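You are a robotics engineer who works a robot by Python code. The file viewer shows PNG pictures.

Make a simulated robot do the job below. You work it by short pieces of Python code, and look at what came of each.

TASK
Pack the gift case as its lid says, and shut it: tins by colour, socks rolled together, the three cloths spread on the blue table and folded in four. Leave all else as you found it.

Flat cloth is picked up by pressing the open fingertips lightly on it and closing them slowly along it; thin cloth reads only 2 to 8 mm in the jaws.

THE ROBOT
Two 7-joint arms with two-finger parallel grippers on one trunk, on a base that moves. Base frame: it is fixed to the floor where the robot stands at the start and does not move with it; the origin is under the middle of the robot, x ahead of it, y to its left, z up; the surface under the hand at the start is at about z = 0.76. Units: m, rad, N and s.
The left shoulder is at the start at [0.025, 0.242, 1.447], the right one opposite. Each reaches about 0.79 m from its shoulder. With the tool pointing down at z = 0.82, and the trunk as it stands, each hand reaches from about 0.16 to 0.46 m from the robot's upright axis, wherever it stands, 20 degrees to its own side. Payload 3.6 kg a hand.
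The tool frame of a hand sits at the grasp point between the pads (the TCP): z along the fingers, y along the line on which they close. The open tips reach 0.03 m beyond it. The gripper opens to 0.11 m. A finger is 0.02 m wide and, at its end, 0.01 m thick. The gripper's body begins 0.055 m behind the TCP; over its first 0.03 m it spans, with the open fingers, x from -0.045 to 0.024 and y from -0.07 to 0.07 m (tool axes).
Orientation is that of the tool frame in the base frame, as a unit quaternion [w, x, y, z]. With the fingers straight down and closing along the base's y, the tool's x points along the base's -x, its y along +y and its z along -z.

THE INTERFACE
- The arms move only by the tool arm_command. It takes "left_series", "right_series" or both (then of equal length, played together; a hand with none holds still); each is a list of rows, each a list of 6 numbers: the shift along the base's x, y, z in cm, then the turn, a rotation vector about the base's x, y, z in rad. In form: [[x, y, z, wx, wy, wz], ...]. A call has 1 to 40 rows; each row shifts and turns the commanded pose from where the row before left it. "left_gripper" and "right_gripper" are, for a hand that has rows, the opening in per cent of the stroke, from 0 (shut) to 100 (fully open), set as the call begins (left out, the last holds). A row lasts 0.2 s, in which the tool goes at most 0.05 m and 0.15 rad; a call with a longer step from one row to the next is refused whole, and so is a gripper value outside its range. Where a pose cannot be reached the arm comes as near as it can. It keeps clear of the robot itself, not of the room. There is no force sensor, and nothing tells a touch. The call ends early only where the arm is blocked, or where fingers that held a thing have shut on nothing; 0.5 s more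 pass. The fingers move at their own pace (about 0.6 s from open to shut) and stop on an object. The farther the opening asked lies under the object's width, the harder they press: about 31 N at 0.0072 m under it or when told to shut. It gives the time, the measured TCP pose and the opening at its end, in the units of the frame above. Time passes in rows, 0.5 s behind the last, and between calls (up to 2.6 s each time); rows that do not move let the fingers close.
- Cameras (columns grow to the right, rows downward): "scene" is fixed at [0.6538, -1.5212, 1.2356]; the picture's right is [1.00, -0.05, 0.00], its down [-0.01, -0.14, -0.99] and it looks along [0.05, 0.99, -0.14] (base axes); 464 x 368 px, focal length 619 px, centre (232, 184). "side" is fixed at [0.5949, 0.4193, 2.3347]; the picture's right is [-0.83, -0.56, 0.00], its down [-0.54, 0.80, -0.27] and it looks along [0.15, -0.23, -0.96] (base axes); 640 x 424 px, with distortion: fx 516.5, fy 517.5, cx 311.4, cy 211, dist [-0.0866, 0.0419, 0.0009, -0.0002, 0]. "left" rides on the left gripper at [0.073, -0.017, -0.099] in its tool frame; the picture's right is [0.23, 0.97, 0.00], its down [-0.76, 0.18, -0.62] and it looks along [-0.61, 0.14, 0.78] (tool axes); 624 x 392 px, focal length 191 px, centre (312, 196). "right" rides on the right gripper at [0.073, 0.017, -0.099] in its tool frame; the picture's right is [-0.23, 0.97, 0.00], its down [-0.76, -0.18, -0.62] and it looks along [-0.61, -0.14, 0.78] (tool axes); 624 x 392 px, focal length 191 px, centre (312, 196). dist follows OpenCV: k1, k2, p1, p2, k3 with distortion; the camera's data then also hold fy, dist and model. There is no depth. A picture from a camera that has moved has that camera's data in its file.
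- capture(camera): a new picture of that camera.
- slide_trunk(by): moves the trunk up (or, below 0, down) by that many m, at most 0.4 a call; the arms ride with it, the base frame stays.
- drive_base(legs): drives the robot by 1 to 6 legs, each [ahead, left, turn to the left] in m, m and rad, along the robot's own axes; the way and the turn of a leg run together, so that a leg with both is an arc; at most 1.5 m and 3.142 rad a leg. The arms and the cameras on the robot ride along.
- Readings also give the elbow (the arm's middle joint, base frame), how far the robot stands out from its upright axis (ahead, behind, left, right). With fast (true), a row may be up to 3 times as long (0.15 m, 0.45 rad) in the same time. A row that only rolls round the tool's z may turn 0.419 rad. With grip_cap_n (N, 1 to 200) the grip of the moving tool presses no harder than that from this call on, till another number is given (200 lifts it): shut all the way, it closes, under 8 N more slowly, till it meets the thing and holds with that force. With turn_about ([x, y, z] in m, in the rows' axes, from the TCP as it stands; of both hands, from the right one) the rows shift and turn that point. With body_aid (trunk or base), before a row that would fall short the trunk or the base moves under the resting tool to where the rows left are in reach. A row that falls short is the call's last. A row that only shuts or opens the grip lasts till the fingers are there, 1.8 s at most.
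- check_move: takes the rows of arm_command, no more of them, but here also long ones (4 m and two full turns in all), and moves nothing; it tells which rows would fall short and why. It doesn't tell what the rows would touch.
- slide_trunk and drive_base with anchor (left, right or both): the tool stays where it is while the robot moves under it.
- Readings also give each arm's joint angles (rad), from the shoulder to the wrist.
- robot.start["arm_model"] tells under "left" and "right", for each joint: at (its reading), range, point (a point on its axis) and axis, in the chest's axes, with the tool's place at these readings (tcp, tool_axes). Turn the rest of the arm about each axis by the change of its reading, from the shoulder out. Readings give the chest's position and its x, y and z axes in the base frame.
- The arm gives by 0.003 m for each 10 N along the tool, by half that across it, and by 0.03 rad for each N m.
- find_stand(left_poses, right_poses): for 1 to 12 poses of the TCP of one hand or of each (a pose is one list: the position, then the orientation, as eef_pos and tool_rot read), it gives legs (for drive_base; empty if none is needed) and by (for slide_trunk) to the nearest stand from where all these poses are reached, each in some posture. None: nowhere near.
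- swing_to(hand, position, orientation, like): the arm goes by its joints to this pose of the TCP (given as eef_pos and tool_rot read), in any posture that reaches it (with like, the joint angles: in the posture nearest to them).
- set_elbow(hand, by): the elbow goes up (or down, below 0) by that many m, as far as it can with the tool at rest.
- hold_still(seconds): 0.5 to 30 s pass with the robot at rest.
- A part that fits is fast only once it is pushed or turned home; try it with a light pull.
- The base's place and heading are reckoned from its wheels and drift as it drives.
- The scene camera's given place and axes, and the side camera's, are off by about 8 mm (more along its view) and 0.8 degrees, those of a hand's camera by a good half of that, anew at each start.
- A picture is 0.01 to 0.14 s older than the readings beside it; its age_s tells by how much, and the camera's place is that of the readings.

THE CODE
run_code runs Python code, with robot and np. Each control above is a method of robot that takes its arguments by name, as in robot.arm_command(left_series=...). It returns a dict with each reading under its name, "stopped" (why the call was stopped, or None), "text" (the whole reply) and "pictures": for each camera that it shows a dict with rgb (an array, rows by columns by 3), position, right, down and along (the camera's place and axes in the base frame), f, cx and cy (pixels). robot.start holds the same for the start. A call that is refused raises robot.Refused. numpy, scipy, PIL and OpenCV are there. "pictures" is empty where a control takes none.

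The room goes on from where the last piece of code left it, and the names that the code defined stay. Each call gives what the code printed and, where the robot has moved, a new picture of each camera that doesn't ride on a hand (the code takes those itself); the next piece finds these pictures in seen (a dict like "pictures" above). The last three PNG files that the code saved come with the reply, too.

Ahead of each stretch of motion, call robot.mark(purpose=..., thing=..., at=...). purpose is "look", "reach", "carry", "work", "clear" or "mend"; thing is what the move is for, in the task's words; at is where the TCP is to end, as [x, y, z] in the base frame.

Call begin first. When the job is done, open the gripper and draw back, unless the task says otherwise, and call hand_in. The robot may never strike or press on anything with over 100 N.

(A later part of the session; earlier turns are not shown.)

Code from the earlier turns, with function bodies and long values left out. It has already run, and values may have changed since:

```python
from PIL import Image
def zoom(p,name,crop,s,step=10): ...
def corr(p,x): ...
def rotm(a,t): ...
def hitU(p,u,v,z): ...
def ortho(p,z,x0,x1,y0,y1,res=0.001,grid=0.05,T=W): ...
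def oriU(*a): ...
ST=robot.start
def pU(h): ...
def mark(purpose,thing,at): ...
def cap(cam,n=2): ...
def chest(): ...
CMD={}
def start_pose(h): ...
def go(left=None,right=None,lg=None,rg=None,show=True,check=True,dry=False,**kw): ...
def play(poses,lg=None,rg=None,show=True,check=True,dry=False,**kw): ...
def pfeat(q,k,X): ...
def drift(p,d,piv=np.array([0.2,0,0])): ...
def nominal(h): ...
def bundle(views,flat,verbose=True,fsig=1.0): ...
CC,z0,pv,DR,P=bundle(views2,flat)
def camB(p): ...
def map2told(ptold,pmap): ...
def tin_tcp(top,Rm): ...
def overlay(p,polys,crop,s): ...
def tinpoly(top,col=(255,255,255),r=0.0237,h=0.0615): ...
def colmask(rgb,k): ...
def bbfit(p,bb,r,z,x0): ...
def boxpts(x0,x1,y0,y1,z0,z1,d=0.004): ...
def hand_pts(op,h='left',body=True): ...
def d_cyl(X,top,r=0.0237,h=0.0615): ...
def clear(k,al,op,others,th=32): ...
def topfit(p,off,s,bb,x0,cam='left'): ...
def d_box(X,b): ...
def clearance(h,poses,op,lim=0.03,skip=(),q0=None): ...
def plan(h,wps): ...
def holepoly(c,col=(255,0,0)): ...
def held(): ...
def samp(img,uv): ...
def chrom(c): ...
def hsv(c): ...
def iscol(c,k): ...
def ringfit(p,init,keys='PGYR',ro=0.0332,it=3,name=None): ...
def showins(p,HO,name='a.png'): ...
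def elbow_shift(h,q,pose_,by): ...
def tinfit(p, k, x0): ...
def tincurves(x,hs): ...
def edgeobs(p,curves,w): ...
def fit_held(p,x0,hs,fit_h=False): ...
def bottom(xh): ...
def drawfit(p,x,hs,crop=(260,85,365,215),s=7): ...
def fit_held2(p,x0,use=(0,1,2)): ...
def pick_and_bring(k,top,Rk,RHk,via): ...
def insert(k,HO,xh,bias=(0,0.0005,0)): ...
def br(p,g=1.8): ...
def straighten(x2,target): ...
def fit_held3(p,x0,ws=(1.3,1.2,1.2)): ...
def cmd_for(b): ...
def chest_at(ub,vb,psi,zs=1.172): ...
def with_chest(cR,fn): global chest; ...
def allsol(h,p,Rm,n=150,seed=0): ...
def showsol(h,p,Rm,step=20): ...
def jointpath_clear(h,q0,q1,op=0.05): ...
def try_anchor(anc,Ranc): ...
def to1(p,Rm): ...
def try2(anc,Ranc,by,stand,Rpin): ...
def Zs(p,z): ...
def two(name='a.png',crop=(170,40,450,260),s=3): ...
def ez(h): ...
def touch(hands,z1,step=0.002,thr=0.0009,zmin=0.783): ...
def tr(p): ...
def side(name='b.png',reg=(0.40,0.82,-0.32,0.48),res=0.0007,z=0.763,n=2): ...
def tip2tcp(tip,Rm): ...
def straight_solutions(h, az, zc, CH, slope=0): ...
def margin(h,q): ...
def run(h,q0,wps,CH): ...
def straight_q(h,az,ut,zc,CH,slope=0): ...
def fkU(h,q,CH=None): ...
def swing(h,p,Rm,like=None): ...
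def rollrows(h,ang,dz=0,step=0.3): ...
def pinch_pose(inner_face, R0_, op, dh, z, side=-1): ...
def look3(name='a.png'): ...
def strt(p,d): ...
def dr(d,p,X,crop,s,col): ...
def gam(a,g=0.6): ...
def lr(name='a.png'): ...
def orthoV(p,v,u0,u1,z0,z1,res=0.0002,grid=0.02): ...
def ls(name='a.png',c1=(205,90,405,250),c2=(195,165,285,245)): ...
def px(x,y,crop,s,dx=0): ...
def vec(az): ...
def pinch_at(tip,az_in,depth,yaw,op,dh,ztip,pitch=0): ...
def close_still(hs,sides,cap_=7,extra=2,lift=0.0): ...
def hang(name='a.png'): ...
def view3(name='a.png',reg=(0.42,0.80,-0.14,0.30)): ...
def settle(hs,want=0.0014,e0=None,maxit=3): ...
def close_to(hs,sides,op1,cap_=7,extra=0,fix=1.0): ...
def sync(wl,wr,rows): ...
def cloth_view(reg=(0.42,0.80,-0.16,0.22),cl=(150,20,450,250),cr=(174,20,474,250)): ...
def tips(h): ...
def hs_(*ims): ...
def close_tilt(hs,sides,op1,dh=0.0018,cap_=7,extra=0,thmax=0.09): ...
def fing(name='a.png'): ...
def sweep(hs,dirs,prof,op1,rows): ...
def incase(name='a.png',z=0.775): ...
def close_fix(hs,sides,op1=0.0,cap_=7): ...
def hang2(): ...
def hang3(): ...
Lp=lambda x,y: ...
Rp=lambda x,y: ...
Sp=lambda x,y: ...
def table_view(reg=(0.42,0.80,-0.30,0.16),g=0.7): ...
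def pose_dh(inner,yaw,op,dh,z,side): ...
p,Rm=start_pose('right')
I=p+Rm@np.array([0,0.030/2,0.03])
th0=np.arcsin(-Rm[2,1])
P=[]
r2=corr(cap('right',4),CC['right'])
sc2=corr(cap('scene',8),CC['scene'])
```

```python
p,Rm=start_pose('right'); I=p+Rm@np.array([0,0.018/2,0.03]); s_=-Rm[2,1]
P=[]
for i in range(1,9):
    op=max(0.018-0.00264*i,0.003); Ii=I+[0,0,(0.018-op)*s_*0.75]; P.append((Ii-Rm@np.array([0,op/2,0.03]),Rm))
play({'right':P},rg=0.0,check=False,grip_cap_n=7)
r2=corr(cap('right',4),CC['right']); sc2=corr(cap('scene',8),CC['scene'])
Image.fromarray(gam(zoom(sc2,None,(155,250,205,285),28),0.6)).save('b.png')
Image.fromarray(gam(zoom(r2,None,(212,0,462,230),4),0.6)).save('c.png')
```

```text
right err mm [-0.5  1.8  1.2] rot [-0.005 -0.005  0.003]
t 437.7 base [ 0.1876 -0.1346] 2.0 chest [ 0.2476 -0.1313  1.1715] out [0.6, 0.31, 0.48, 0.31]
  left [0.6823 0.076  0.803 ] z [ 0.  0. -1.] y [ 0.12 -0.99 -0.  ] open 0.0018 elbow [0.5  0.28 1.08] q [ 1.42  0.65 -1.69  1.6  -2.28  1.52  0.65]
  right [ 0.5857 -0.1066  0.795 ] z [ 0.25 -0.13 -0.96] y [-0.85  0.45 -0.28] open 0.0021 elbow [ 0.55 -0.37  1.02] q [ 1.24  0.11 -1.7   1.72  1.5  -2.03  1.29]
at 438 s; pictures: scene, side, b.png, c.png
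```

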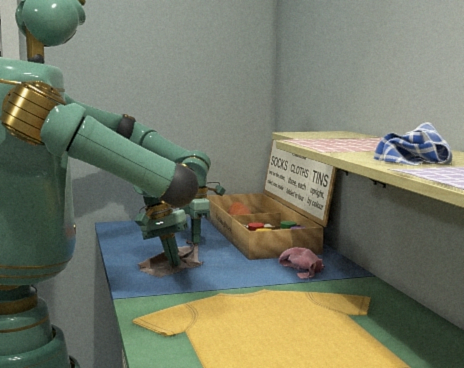

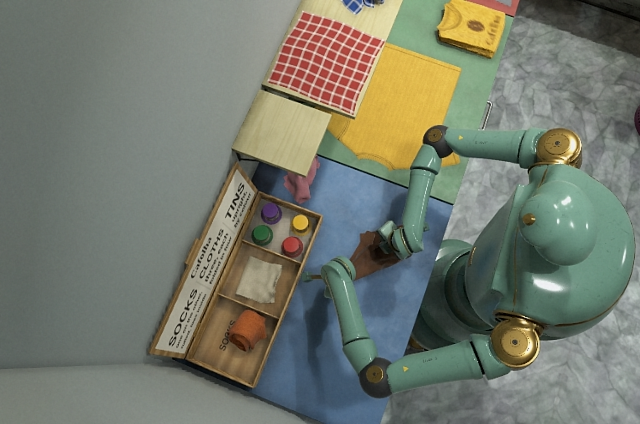

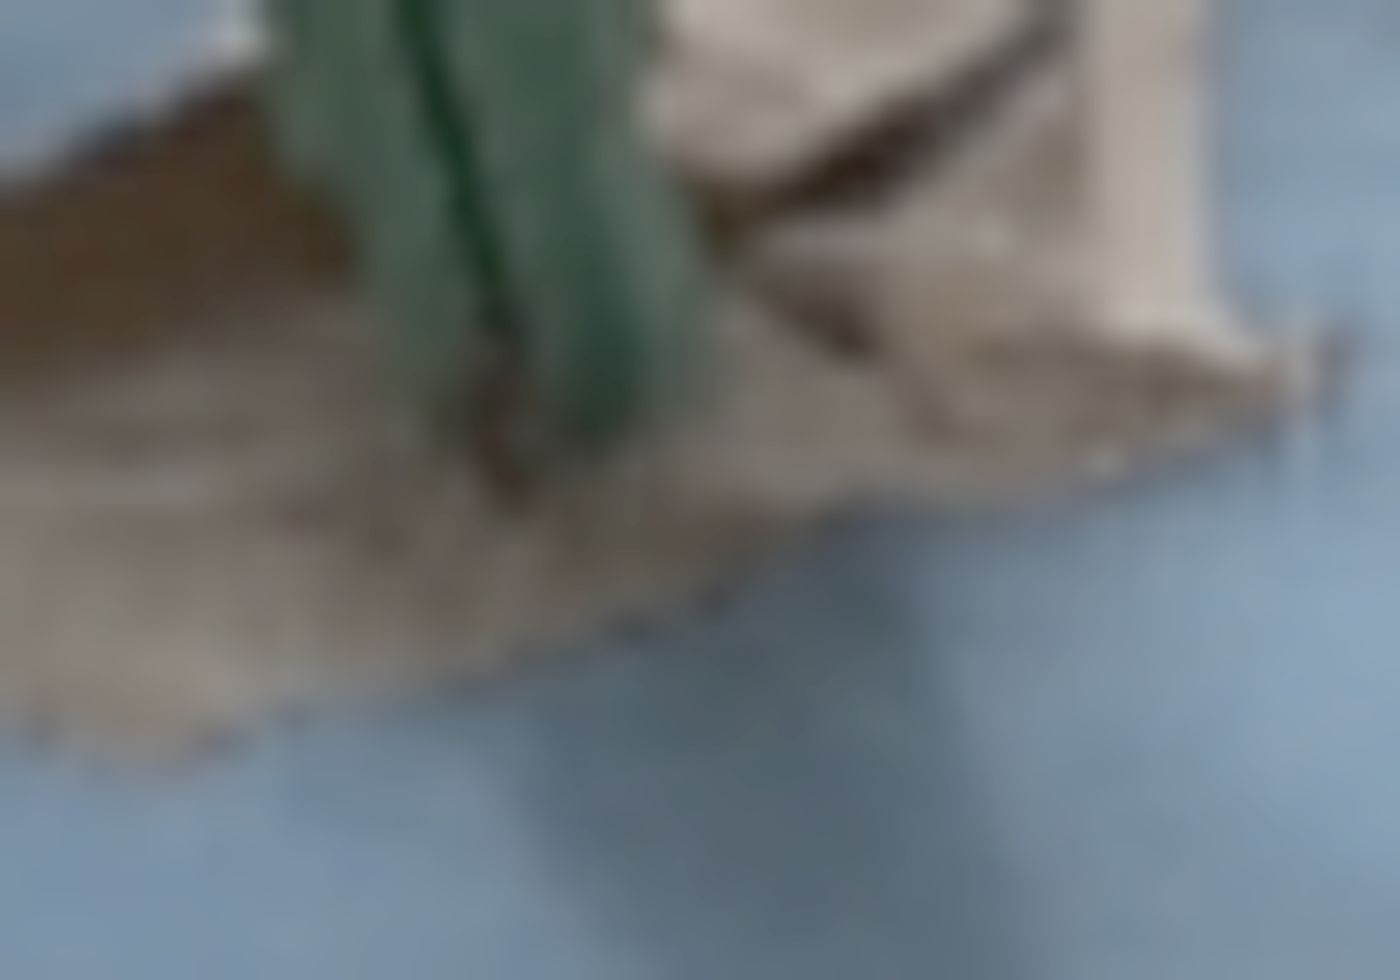

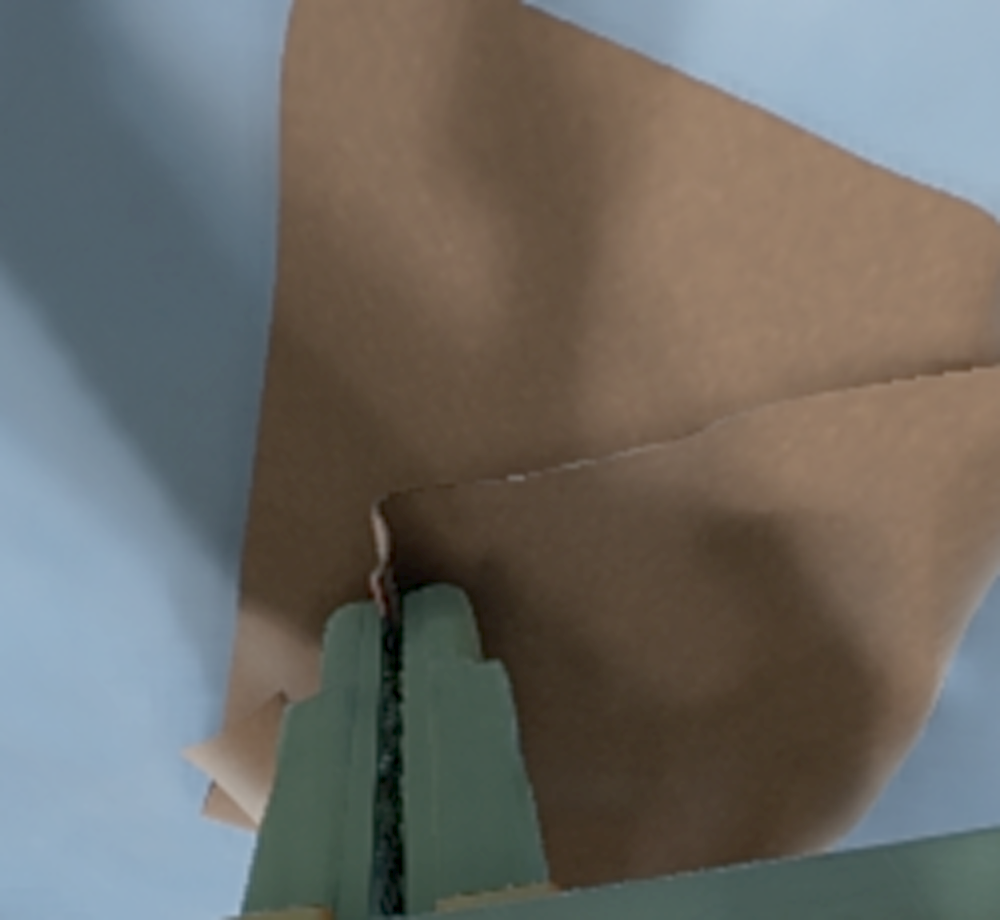

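```python
wl=[([0.70,0.074,0.89],oriU(-145,0,0)),([0.728,0.072,0.99],oriU(-108,0,0)),([0.742,0.070,1.045],oriU(-92,0,0))]
wr=[([0.635,-0.112,0.885],oriU(70,0,0)@rotm([1,0,0],0.1)),([0.708,-0.124,0.99],oriU(84,0,0)),([0.742,-0.128,1.045],oriU(90,0,0))]
P=sync(wl,wr,[6,6,4])
for a,b in zip(P['left'],P['right']):
    ta=a[0]+a[1][:,2]*0.028; tb=b[0]+b[1][:,2]*0.028; print(round(np.linalg.norm(ta-tb),3),end=' ')
print()
play(P,dry=True)
for h in P:
    c=clearance(h,P[h],0.002); print(h,[(round(x[0],3),x[1]) for x in c[::3]], c[-1][2][3])
```

```text
0.206 0.204 0.202 0.2 0.199 0.197 0.196 0.196 0.196 0.196 0.196 0.197 0.197 0.197 0.198 0.198 
CHECK 16 rows: every row is in reach
left 16 rows; ik err 0.0 end q [ 1.8   0.56 -1.46  1.44 -2.27  2.13  1.64] elbow [0.53 0.26 1.19] {('table', 'hand'): (0.028, 0)}
left [(np.float64(0.0), array([ 1.4397,  0.6477, -1.6695,  1.5989, -2.2779,  1.5561,  0.7064])), (np.float64(0.0), array([ 1.5029,  0.6615, -1.6196,  1.6311, -2.2707,  1.6697,  0.8994])), (np.float64(0.0), array([ 1.5704,  0.6603, -1.5675,  1.632 , -2.2627,  1.789 ,  1.1031])), (np.float64(0.0), array([ 1.6463,  0.6374, -1.5145,  1.5869, -2.2604,  1.9193,  1.3333])), (np.float64(0.0), array([ 1.7246,  0.6035, -1.4783,  1.518 , -2.2646,  2.0376,  1.5225])), (np.float64(0.0), array([ 1.8009,  0.5647, -1.4626,  1.4378, -2.2697,  2.1342,  1.6425]))] [0.5311 0.2632 1.1906]
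right 16 rows; ik err 0.0 end q [ 1.7   0.1  -1.27  1.18  2.27 -2.31  0.37] elbow [ 0.59 -0.36  1.17] {('table', 'hand'): (0.018, 0)}
right [(np.float64(0.0), array([ 1.2645,  0.1337, -1.6551,  1.728 ,  1.5458, -2.0144,  1.2282])), (np.float64(0.0), array([ 1.3439,  0.1723, -1.5499,  1.7175,  1.709 , -2.0176,  1.0641])), (np.float64(0.0), array([ 1.4268,  0.19  , -1.4531,  1.6501,  1.8831, -2.0517,  0.886 ])), (np.float64(0.0), array([ 1.5221,  0.1803, -1.3692,  1.514 ,  2.053 , -2.1303,  0.6766])), (np.float64(0.0), array([ 1.615 ,  0.1437, -1.3099,  1.3408,  2.1912, -2.2262,  0.4996])), (np.float64(0.0), array([ 1.6968,  0.0958, -1.2717,  1.1802,  2.2691, -2.3106,  0.372 ]))] [ 0.5884 -0.3633  1.1659]
at 438 s; pictures: scene, side
```

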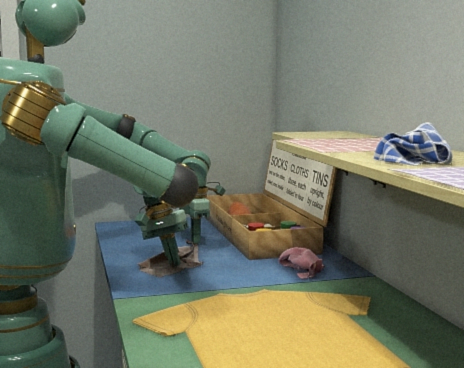

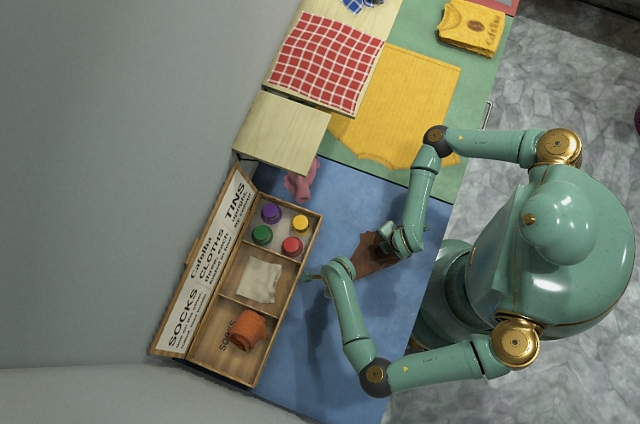

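```python
mark('work','brown cloth',[0.742,-0.03,1.045])
play(P,lg=0.0,rg=0.0,grip_cap_n=10)
sd=corr(cap('side',3),CC['side']); sc=corr(cap('scene',3),CC['scene']); r_=corr(cap('right',2),CC['right']); l=corr(cap('left',2),CC['left'])
hs_(gam(zoom(sc,None,(140,120,280,280),5),0.7),gam(zoom(sd,None,(280,180,400,330),5),0.7)).save('b.png')
hs_(gam(zoom(l,None,(112,0,512,300),2),0.7),gam(zoom(r_,None,(112,0,512,300),2),0.7)).save('a.png')
```

```text
left err mm [-2.8  1.1  1.1] rot [ 0.006 -0.001  0.001]
right err mm [-0.8  0.9  1.3] rot [-0.009 -0.005 -0.004]
t 441.4 base [ 0.1876 -0.1346] 2.0 chest [ 0.2477 -0.1316  1.1705] out [0.62, 0.31, 0.45, 0.32]
  left [0.7392 0.0711 1.0461] z [ 0.    0.01 -1.  ] y [ 1.   -0.03  0.  ] open 0.0018 elbow [0.53 0.27 1.19] q [ 1.81  0.57 -1.46  1.46 -2.27  2.14  1.65]
  right [ 0.7412 -0.1271  1.0463] z [ 0.   -0.01 -1.  ] y [-1.  0. -0.] open 0.0021 elbow [ 0.59 -0.36  1.17] q [ 1.72  0.1  -1.29  1.19  2.28 -2.3   0.38]
at 443 s; pictures: scene, side, b.png, a.png
```

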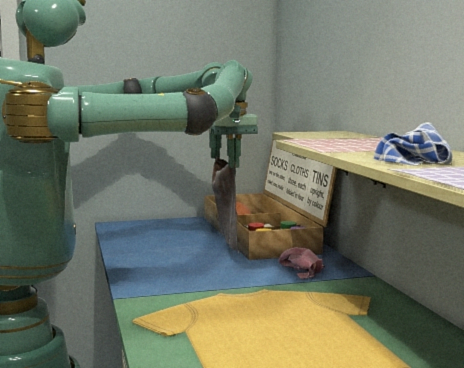

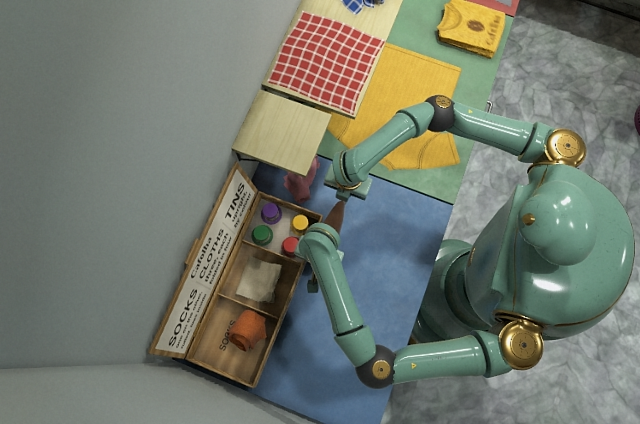

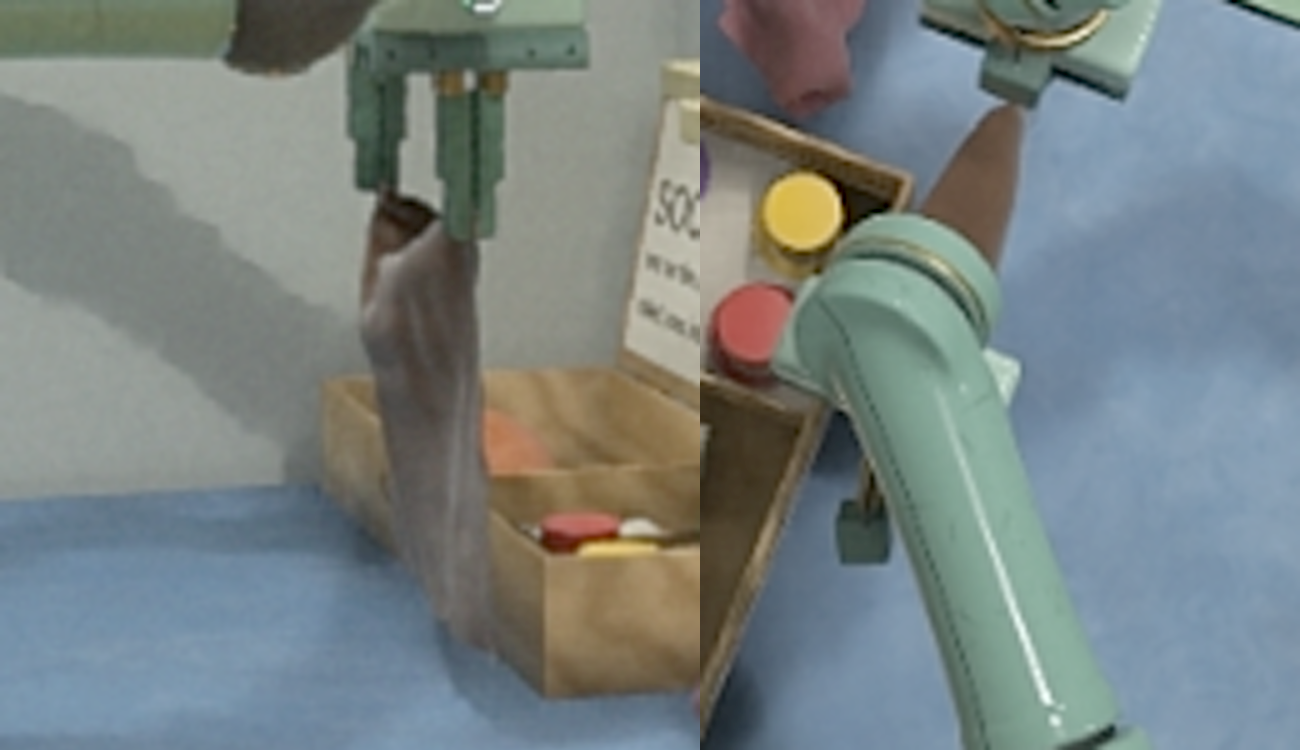

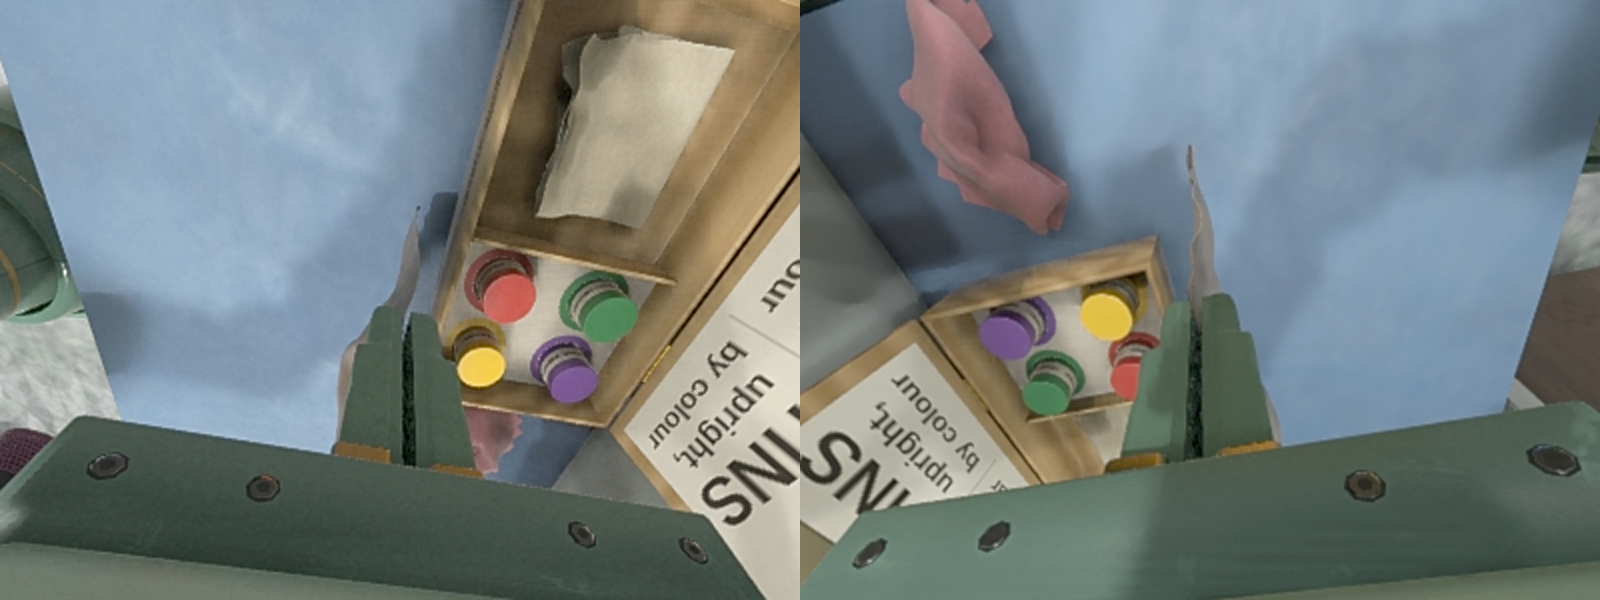

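```python
wl=[([0.738,0.074,1.012],oriU(-91,0,0)),([0.63,0.076,0.895],oriU(-90,0,0)),([0.535,0.076,0.812],oriU(-90,0,0)),([0.512,0.076,0.800],oriU(-90,0,0))]
wr=[([0.738,-0.131,1.012],oriU(90,0,0)),([0.63,-0.132,0.895],oriU(90,0,0)),([0.535,-0.132,0.812],oriU(90,0,0)),([0.512,-0.132,0.800],oriU(90,0,0))]
P=sync(wl,wr,[2,7,6,3])
play(P,dry=True)
for h in P:
    c=clearance(h,P[h],0.002); print(h,np.array([x[2][3] for x in c[::3]]).round(2), c[-1][1])
print(robot.start['arm_model']['left'].keys() if isinstance(robot.start['arm_model']['left'],dict) else '')
```

```text
CHECK 18 rows: every row is in reach
left 18 rows; ik err 0.0002 end q [ 1.11  0.92 -1.56  2.25 -2.7   1.73  2.38] elbow [0.42 0.35 1.04] {('table', 'hand'): (0.011, 17)}
left [[0.53 0.27 1.18]
 [0.51 0.29 1.15]
 [0.49 0.31 1.11]
 [0.47 0.33 1.09]
 [0.45 0.34 1.06]
 [0.43 0.34 1.05]] [ 1.1104  0.9155 -1.5587  2.2515 -2.7049  1.7337  2.3764]
right 18 rows; ik err 0.0001 end q [ 1.12  0.28 -1.58  1.97  1.62 -2.    0.8 ] elbow [ 0.53 -0.42  0.99] {('table', 'hand'): (0.011, 17)}
right [[ 0.59 -0.37  1.16]
 [ 0.58 -0.39  1.12]
 [ 0.58 -0.41  1.08]
 [ 0.56 -0.42  1.05]
 [ 0.55 -0.42  1.02]
 [ 0.53 -0.42  1.  ]] [ 1.1166  0.2777 -1.5793  1.9681  1.6164 -2.001   0.7997]
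dict_keys(['at', 'range', 'point', 'axis', 'slides', 'tcp', 'tool_axes'])
at 443 s; pictures: scene, side
```

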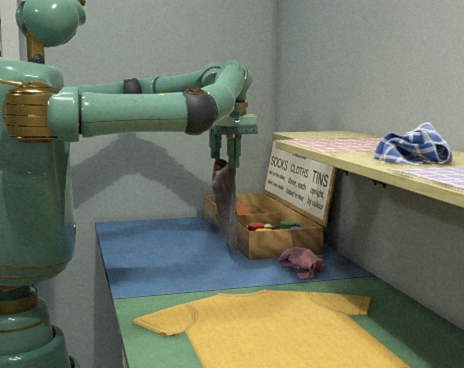

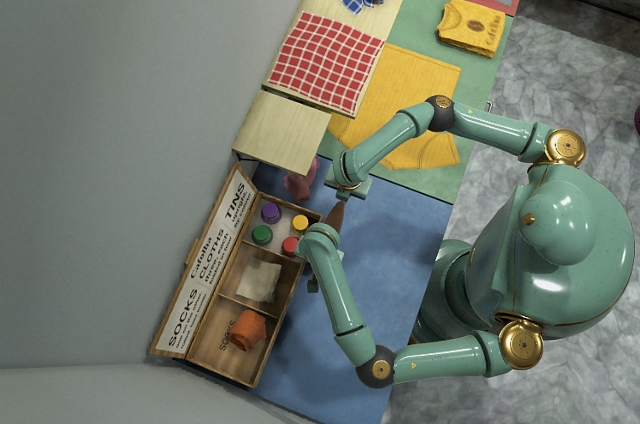

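```python
print(np.array(robot.start['arm_model']['left']['range']).round(2))
mark('work','brown cloth',[0.512,-0.028,0.80])
play(P)
l,r_,sd=cloth_view(reg=(0.42,0.80,-0.22,0.16))
```

```text
[[-1.15  2.97]
 [-0.4   2.57]
 [-2.57  2.57]
 [ 0.03  2.51]
 [-2.86  2.86]
 [-2.86  2.86]
 [-3.    3.  ]]
left err mm [-3.2  1.4  1.8] rot [ 0.006 -0.001 -0.002]
right err mm [-0.2  1.2  1.4] rot [-0.006  0.001  0.   ]
t 446.9 base [ 0.1876 -0.1346] 2.0 chest [ 0.2476 -0.1313  1.1711] out [0.4, 0.31, 0.53, 0.35]
  left [0.5088 0.0774 0.8018] z [ 0.    0.01 -1.  ] y [ 1. -0.  0.] open 0.0018 elbow [0.42 0.35 1.04] q [ 1.08  0.92 -1.53  2.27 -2.73  1.77  2.36]
  right [ 0.5118 -0.1308  0.8014] z [-0.   -0.01 -1.  ] y [-1. -0.  0.] open 0.0021 elbow [ 0.53 -0.42  0.99] q [ 1.11  0.27 -1.57  1.97  1.62 -2.02  0.81]
at 447 s; pictures: scene, side, b.png, a.png
```

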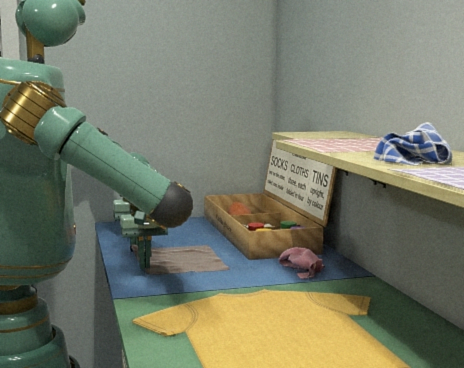

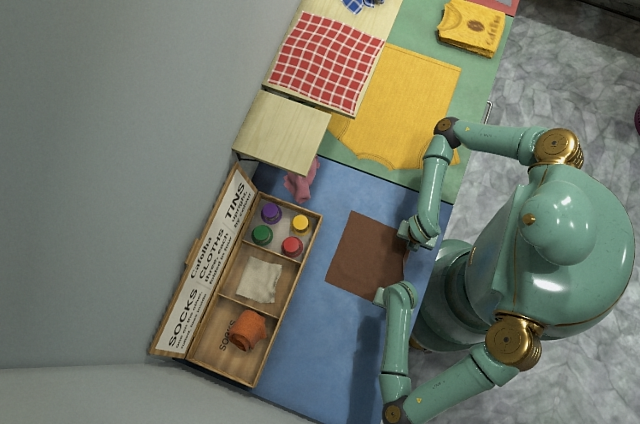

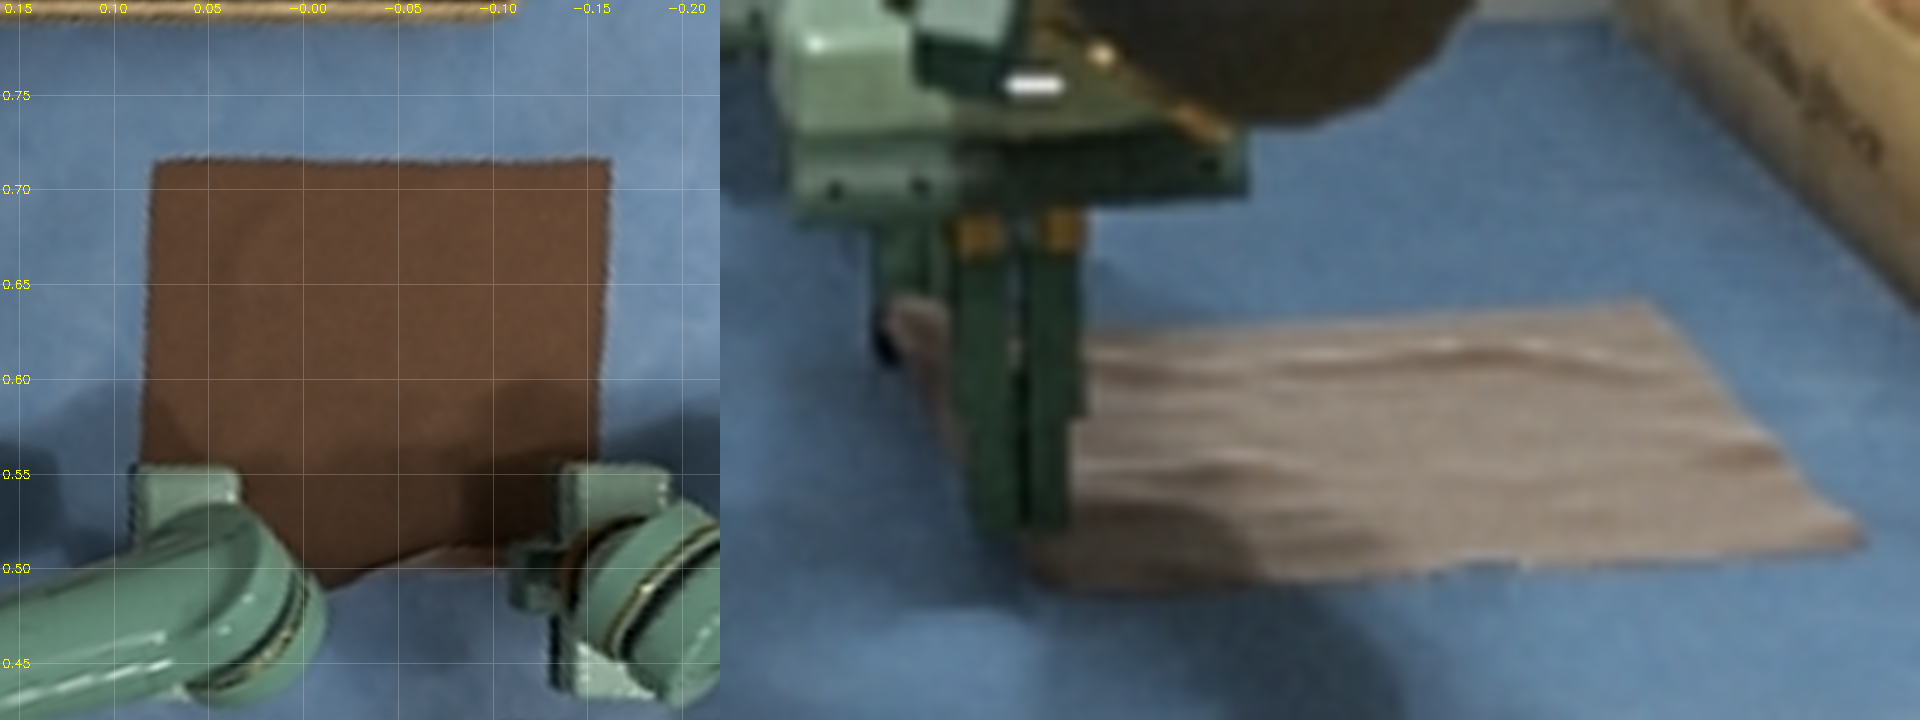

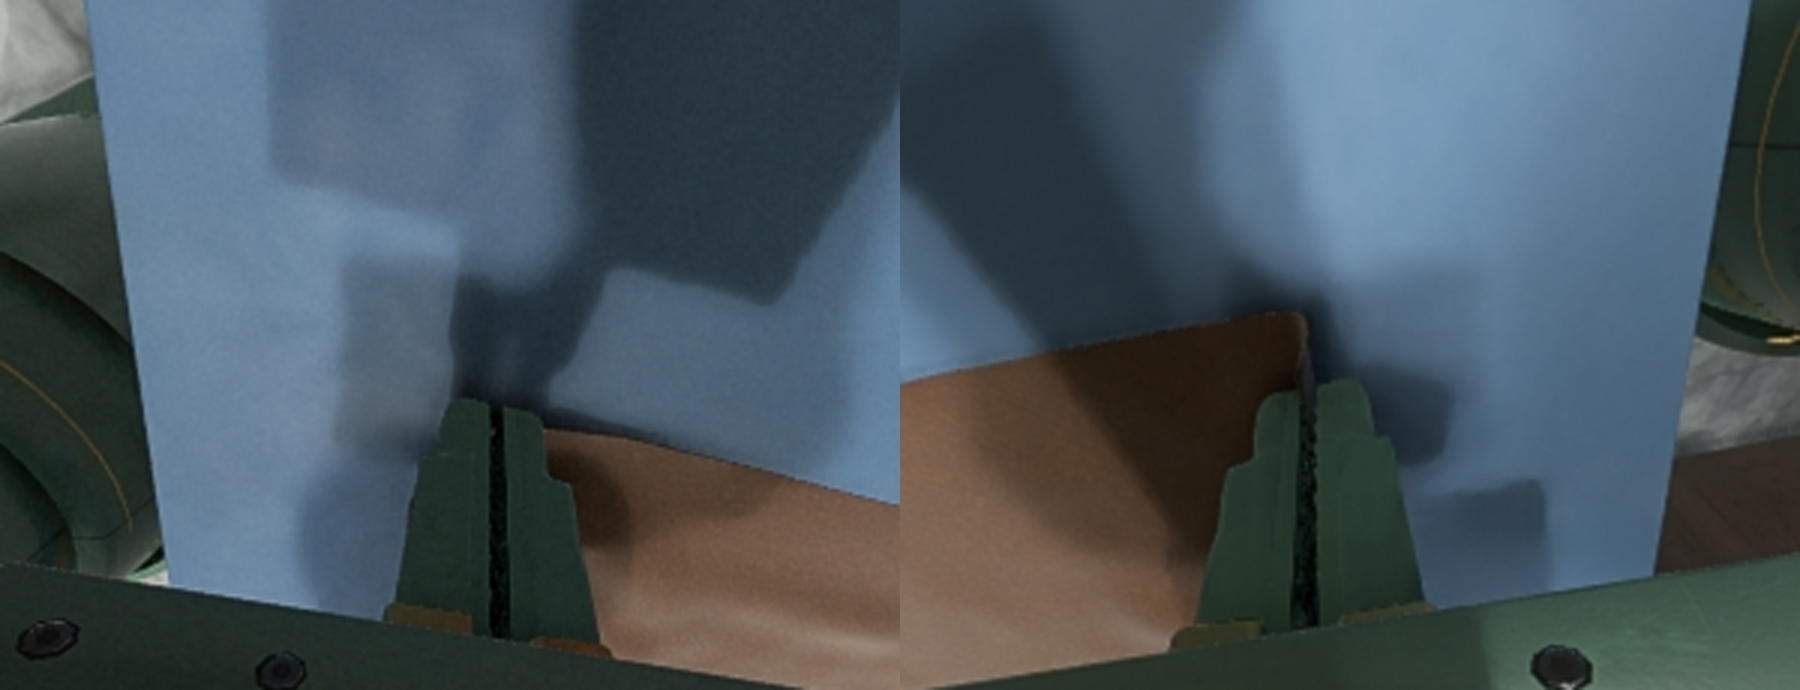

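```python
mark('clear','brown cloth',[0.48,-0.028,0.80])
P={}
for h in('left','right'):
    p,Rm=start_pose(h)
    P[h]=[(p+np.array(d),Rm) for d in [(-0.004,0,-0.002),(-0.008,0,-0.003)]]
play(P,show=False)
P={}
for h in('left','right'):
    p,Rm=start_pose(h)
    P[h]=[(p+np.array(d),Rm) for d in [(-0.010,0,0),(-0.021,0,0),(-0.027,0,0.002),(-0.030,0,0.006)]]
play(P,lg=0.046,rg=0.046,grip_cap_n=20)
l,r_,sd=cloth_view(reg=(0.42,0.80,-0.22,0.16))
```

```text
left err mm [-2.8  1.   1.8] rot [ 0.004 -0.005 -0.004]
right err mm [-0.9  1.   0.7] rot [-0.006 -0.005 -0.002]
t 449.5 base [ 0.1876 -0.1346] 2.0 chest [ 0.2477 -0.1314  1.1709] out [0.4, 0.31, 0.54, 0.35]
  left [0.4712 0.077  0.8048] z [ 0.  0. -1.] y [ 1. -0.  0.] open 0.0462 elbow [0.4  0.35 1.04] q [ 1.04  0.96 -1.56  2.39 -2.82  1.79  2.43]
  right [ 0.4731 -0.131   0.8037] z [ 0.01 -0.01 -1.  ] y [-1.    0.   -0.01] open 0.0456 elbow [ 0.52 -0.41  0.98] q [ 1.09  0.26 -1.63  2.07  1.62 -2.08  0.96]
at 449 s; pictures: scene, side, b.png, a.png
```

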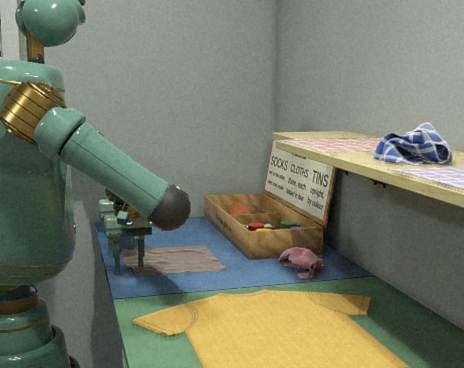

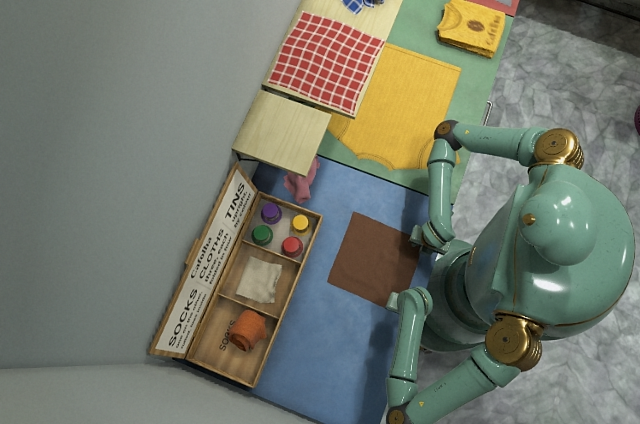

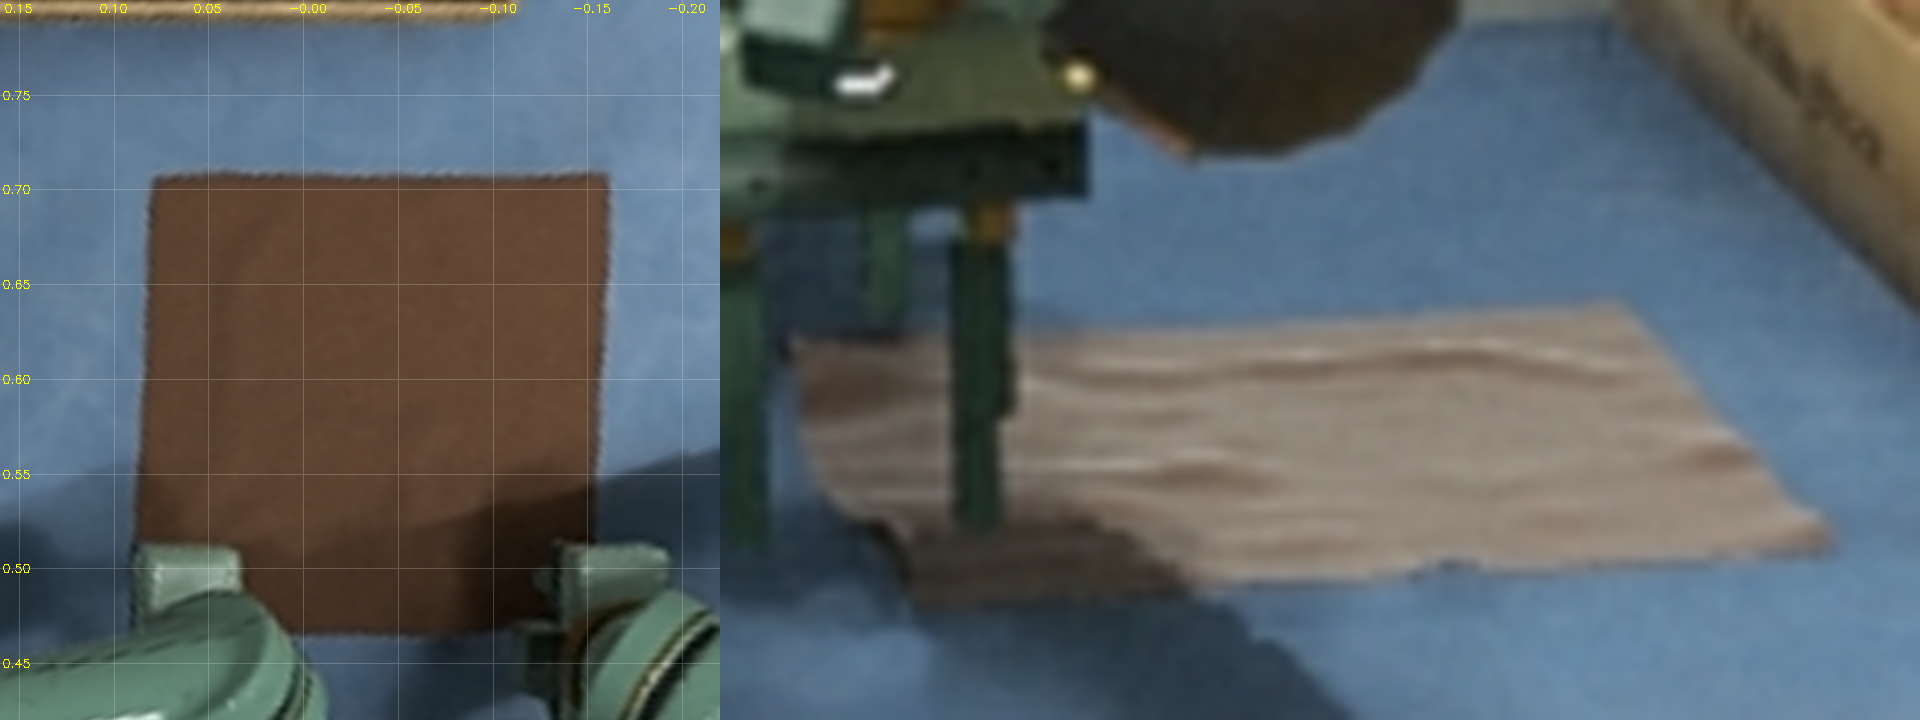

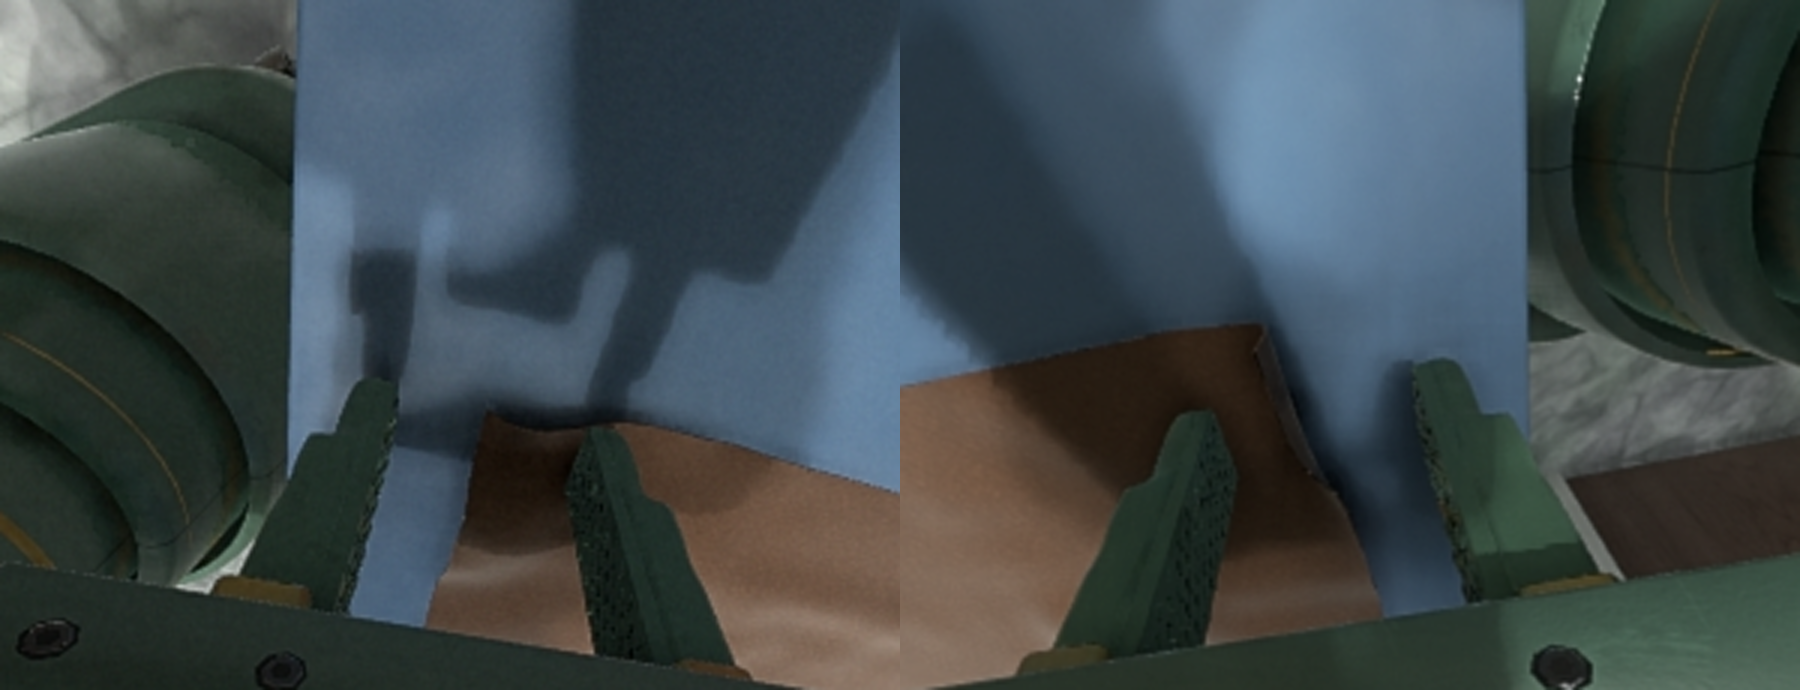

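```python
cl=(150,20,450,250);cr=(174,20,474,250)
for nm,p,pts in[('L',l,[px(490,408,cl,3),px(470,500,cl,3),px(428,620,cl,3),px(660,428,cl,3),px(895,492,cl,3)]),('R',r_,[px(1265,324,cr,3,900),px(1300,430,cr,3,900),px(1338,495,cr,3,900),px(1382,615,cr,3,900),px(905,384,cr,3,900)])]:
    for q in pts: print(nm,hitU(p,*q,0.762).round(4))
hs_(gam(ortho(l,0.762,0.42,0.76,-0.2,0.14,res=0.0005),0.7),gam(ortho(r_,0.762,0.42,0.76,-0.2,0.14,res=0.0005),0.7)).save('c.png')
```

```text
L [0.4705 0.0798 0.762 ]
L [0.4715 0.0484 0.762 ]
L [ 0.4676 -0.0075  0.762 ]
L [0.5183 0.0845 0.762 ]
L [0.5967 0.0801 0.762 ]
R [ 0.4816 -0.1547  0.762 ]
R [ 0.4803 -0.1249  0.762 ]
R [ 0.4745 -0.1014  0.762 ]
R [ 0.4699 -0.0476  0.762 ]
R [ 0.5772 -0.1609  0.762 ]
at 449 s; pictures: c.png
```

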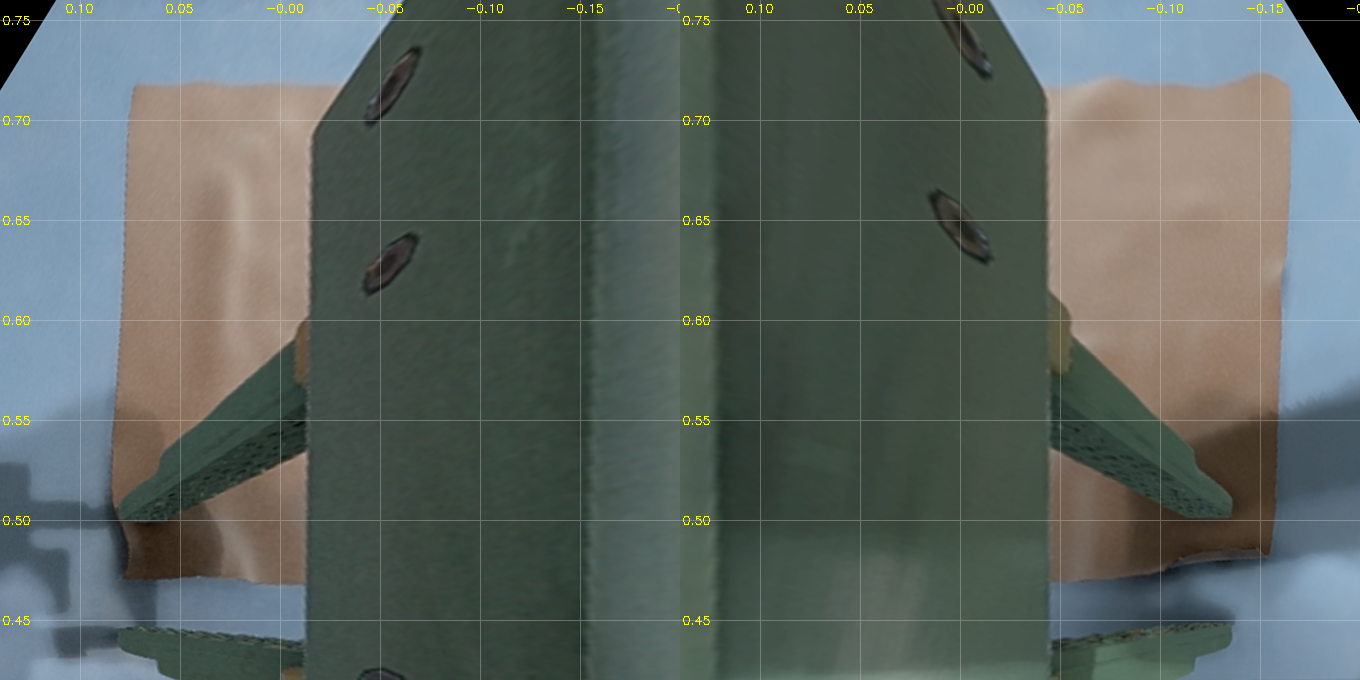

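```python
pl,Rl,sl=pinch_at((0.470,0.057),0,0.041,-90,0.044,0.0018,0.7605)
pr,Rr,sr=pinch_at((0.478,-0.127),0,0.040,90,0.044,0.0018,0.7595)
SD={'left':sl,'right':sr}; print(pl,pr,SD)
mark('reach','brown cloth',pl)
P=sync([(pl+[-0.006,0.006,0.021],Rl),(pl+[0,0,0.008],Rl),(pl,Rl)],[(pr+[-0.007,-0.001,0.021],Rr),(pr+[0,0,0.008],Rr),(pr,Rr)],[3,2,3])
play(P,lg=0.044,rg=0.044)
print(ez('left'),ez('right'))
l,r_=fing()
```

```text
[0.488  0.057  0.7898] [ 0.495  -0.127   0.7888] {'left': 1, 'right': -1}
left err mm [-2.7  1.2  2.9] rot [0.004 0.002 0.005]
right err mm [-0.8  1.1  1.8] rot [-0.007 -0.004  0.   ]
t 451.5 base [ 0.1876 -0.1346] 2.0 chest [ 0.2474 -0.1314  1.1711] out [0.39, 0.31, 0.52, 0.35]
  left [0.4854 0.0582 0.7927] z [ 0.03  0.   -1.  ] y [1.   0.   0.03] open 0.0432 elbow [0.42 0.34 1.02] q [ 1.03  0.88 -1.57  2.32 -2.86  1.8   2.45]
  right [ 0.4942 -0.1259  0.7906] z [ 0.04 -0.01 -1.  ] y [-1.   -0.   -0.04] open 0.0456 elbow [ 0.52 -0.41  0.98] q [ 1.07  0.25 -1.61  1.99  1.55 -2.04  0.88]
0.00292264431104039 0.0018226443110404
at 452 s; pictures: scene, side, a.png
```

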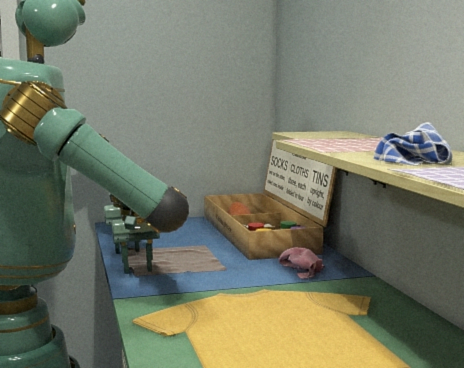

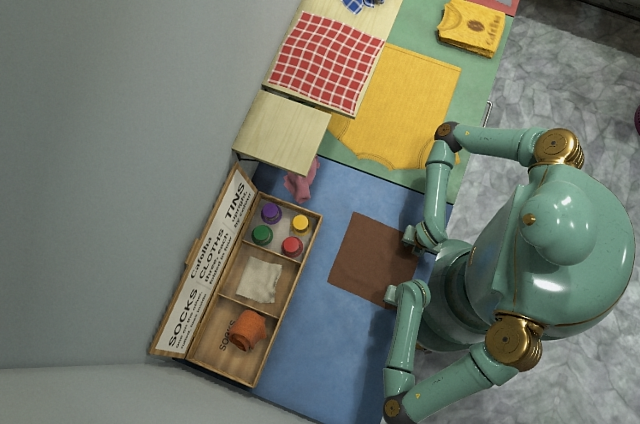

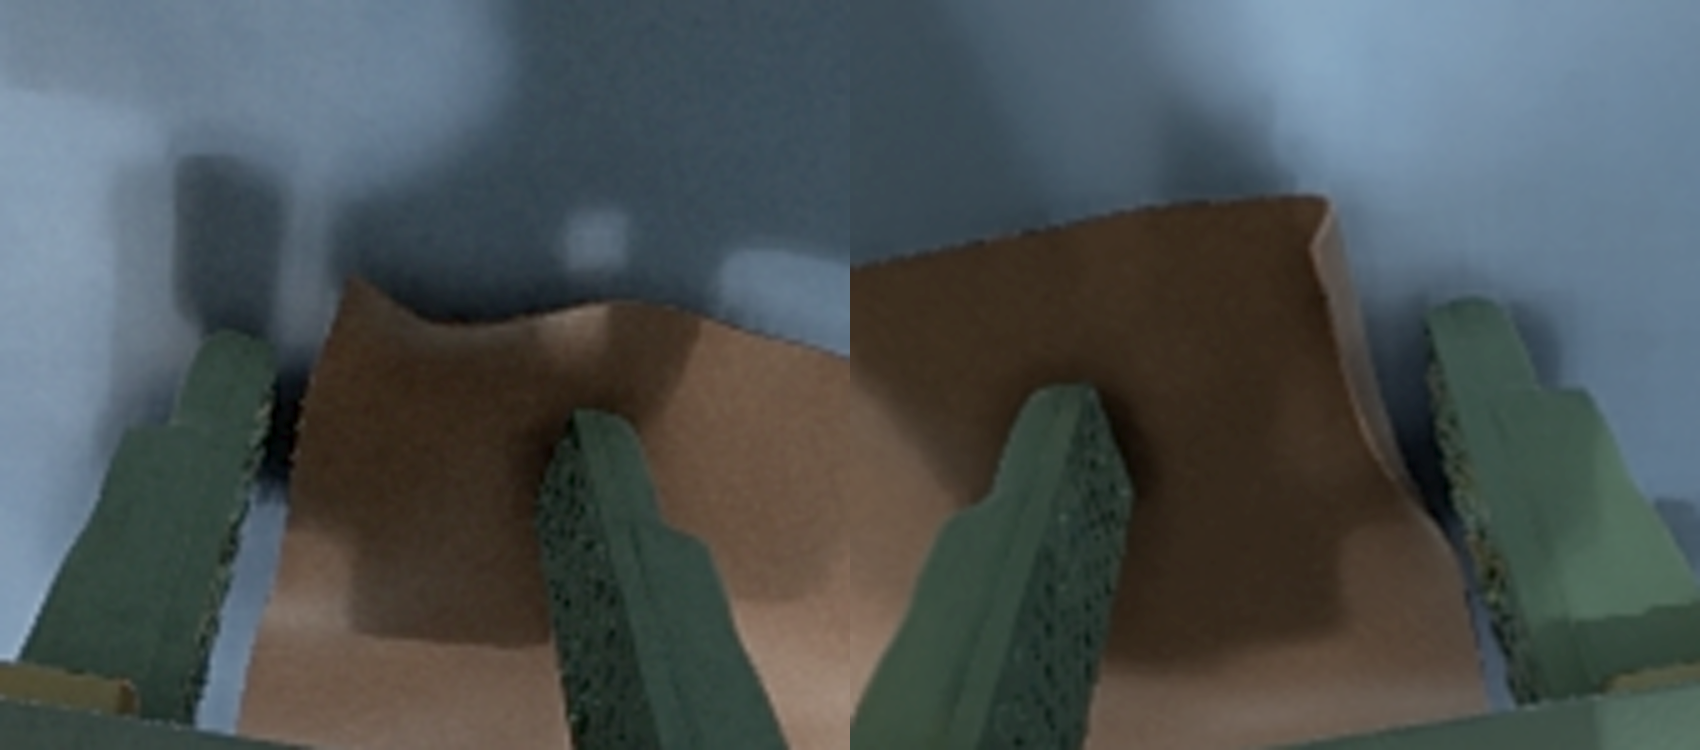

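```python
go(left=[(CMD['left'][0]-[0,0,0.0013],None,0.004)],right=[(CMD['right'][0]-[0,0,0.001],None,0.004)],show=False,check=False)
print(ez('left'),ez('right'),pU('left'),pU('right'))
close_tilt(['left','right'],SD,0.026,0.0018)
l,r_=fing()
```

```text
0.004122644311040369 0.002722644311040412 [0.4854 0.0581 0.7926] [ 0.4943 -0.1258  0.7905]
left err mm [-6.   0.9  3.8] rot [ 0.006  0.011 -0.002]
right err mm [-3.4  1.3  2.3] rot [-0.005  0.005  0.005]
t 453.8 base [ 0.1876 -0.1346] 2.0 chest [ 0.2457 -0.1315  1.1724] out [0.39, 0.31, 0.52, 0.34]
  left [0.4902 0.0579 0.7923] z [ 0.04  0.01 -1.  ] y [ 1.   -0.    0.04] open 0.0261 elbow [0.42 0.34 1.03] q [ 1.05  0.87 -1.58  2.3  -2.85  1.78  2.45]
  right [ 0.501  -0.1257  0.7902] z [ 0.04 -0.   -1.  ] y [-1.   -0.   -0.04] open 0.0258 elbow [ 0.52 -0.41  0.98] q [ 1.07  0.25 -1.6   1.97  1.54 -2.03  0.84]
at 454 s; pictures: scene, side, a.png
```

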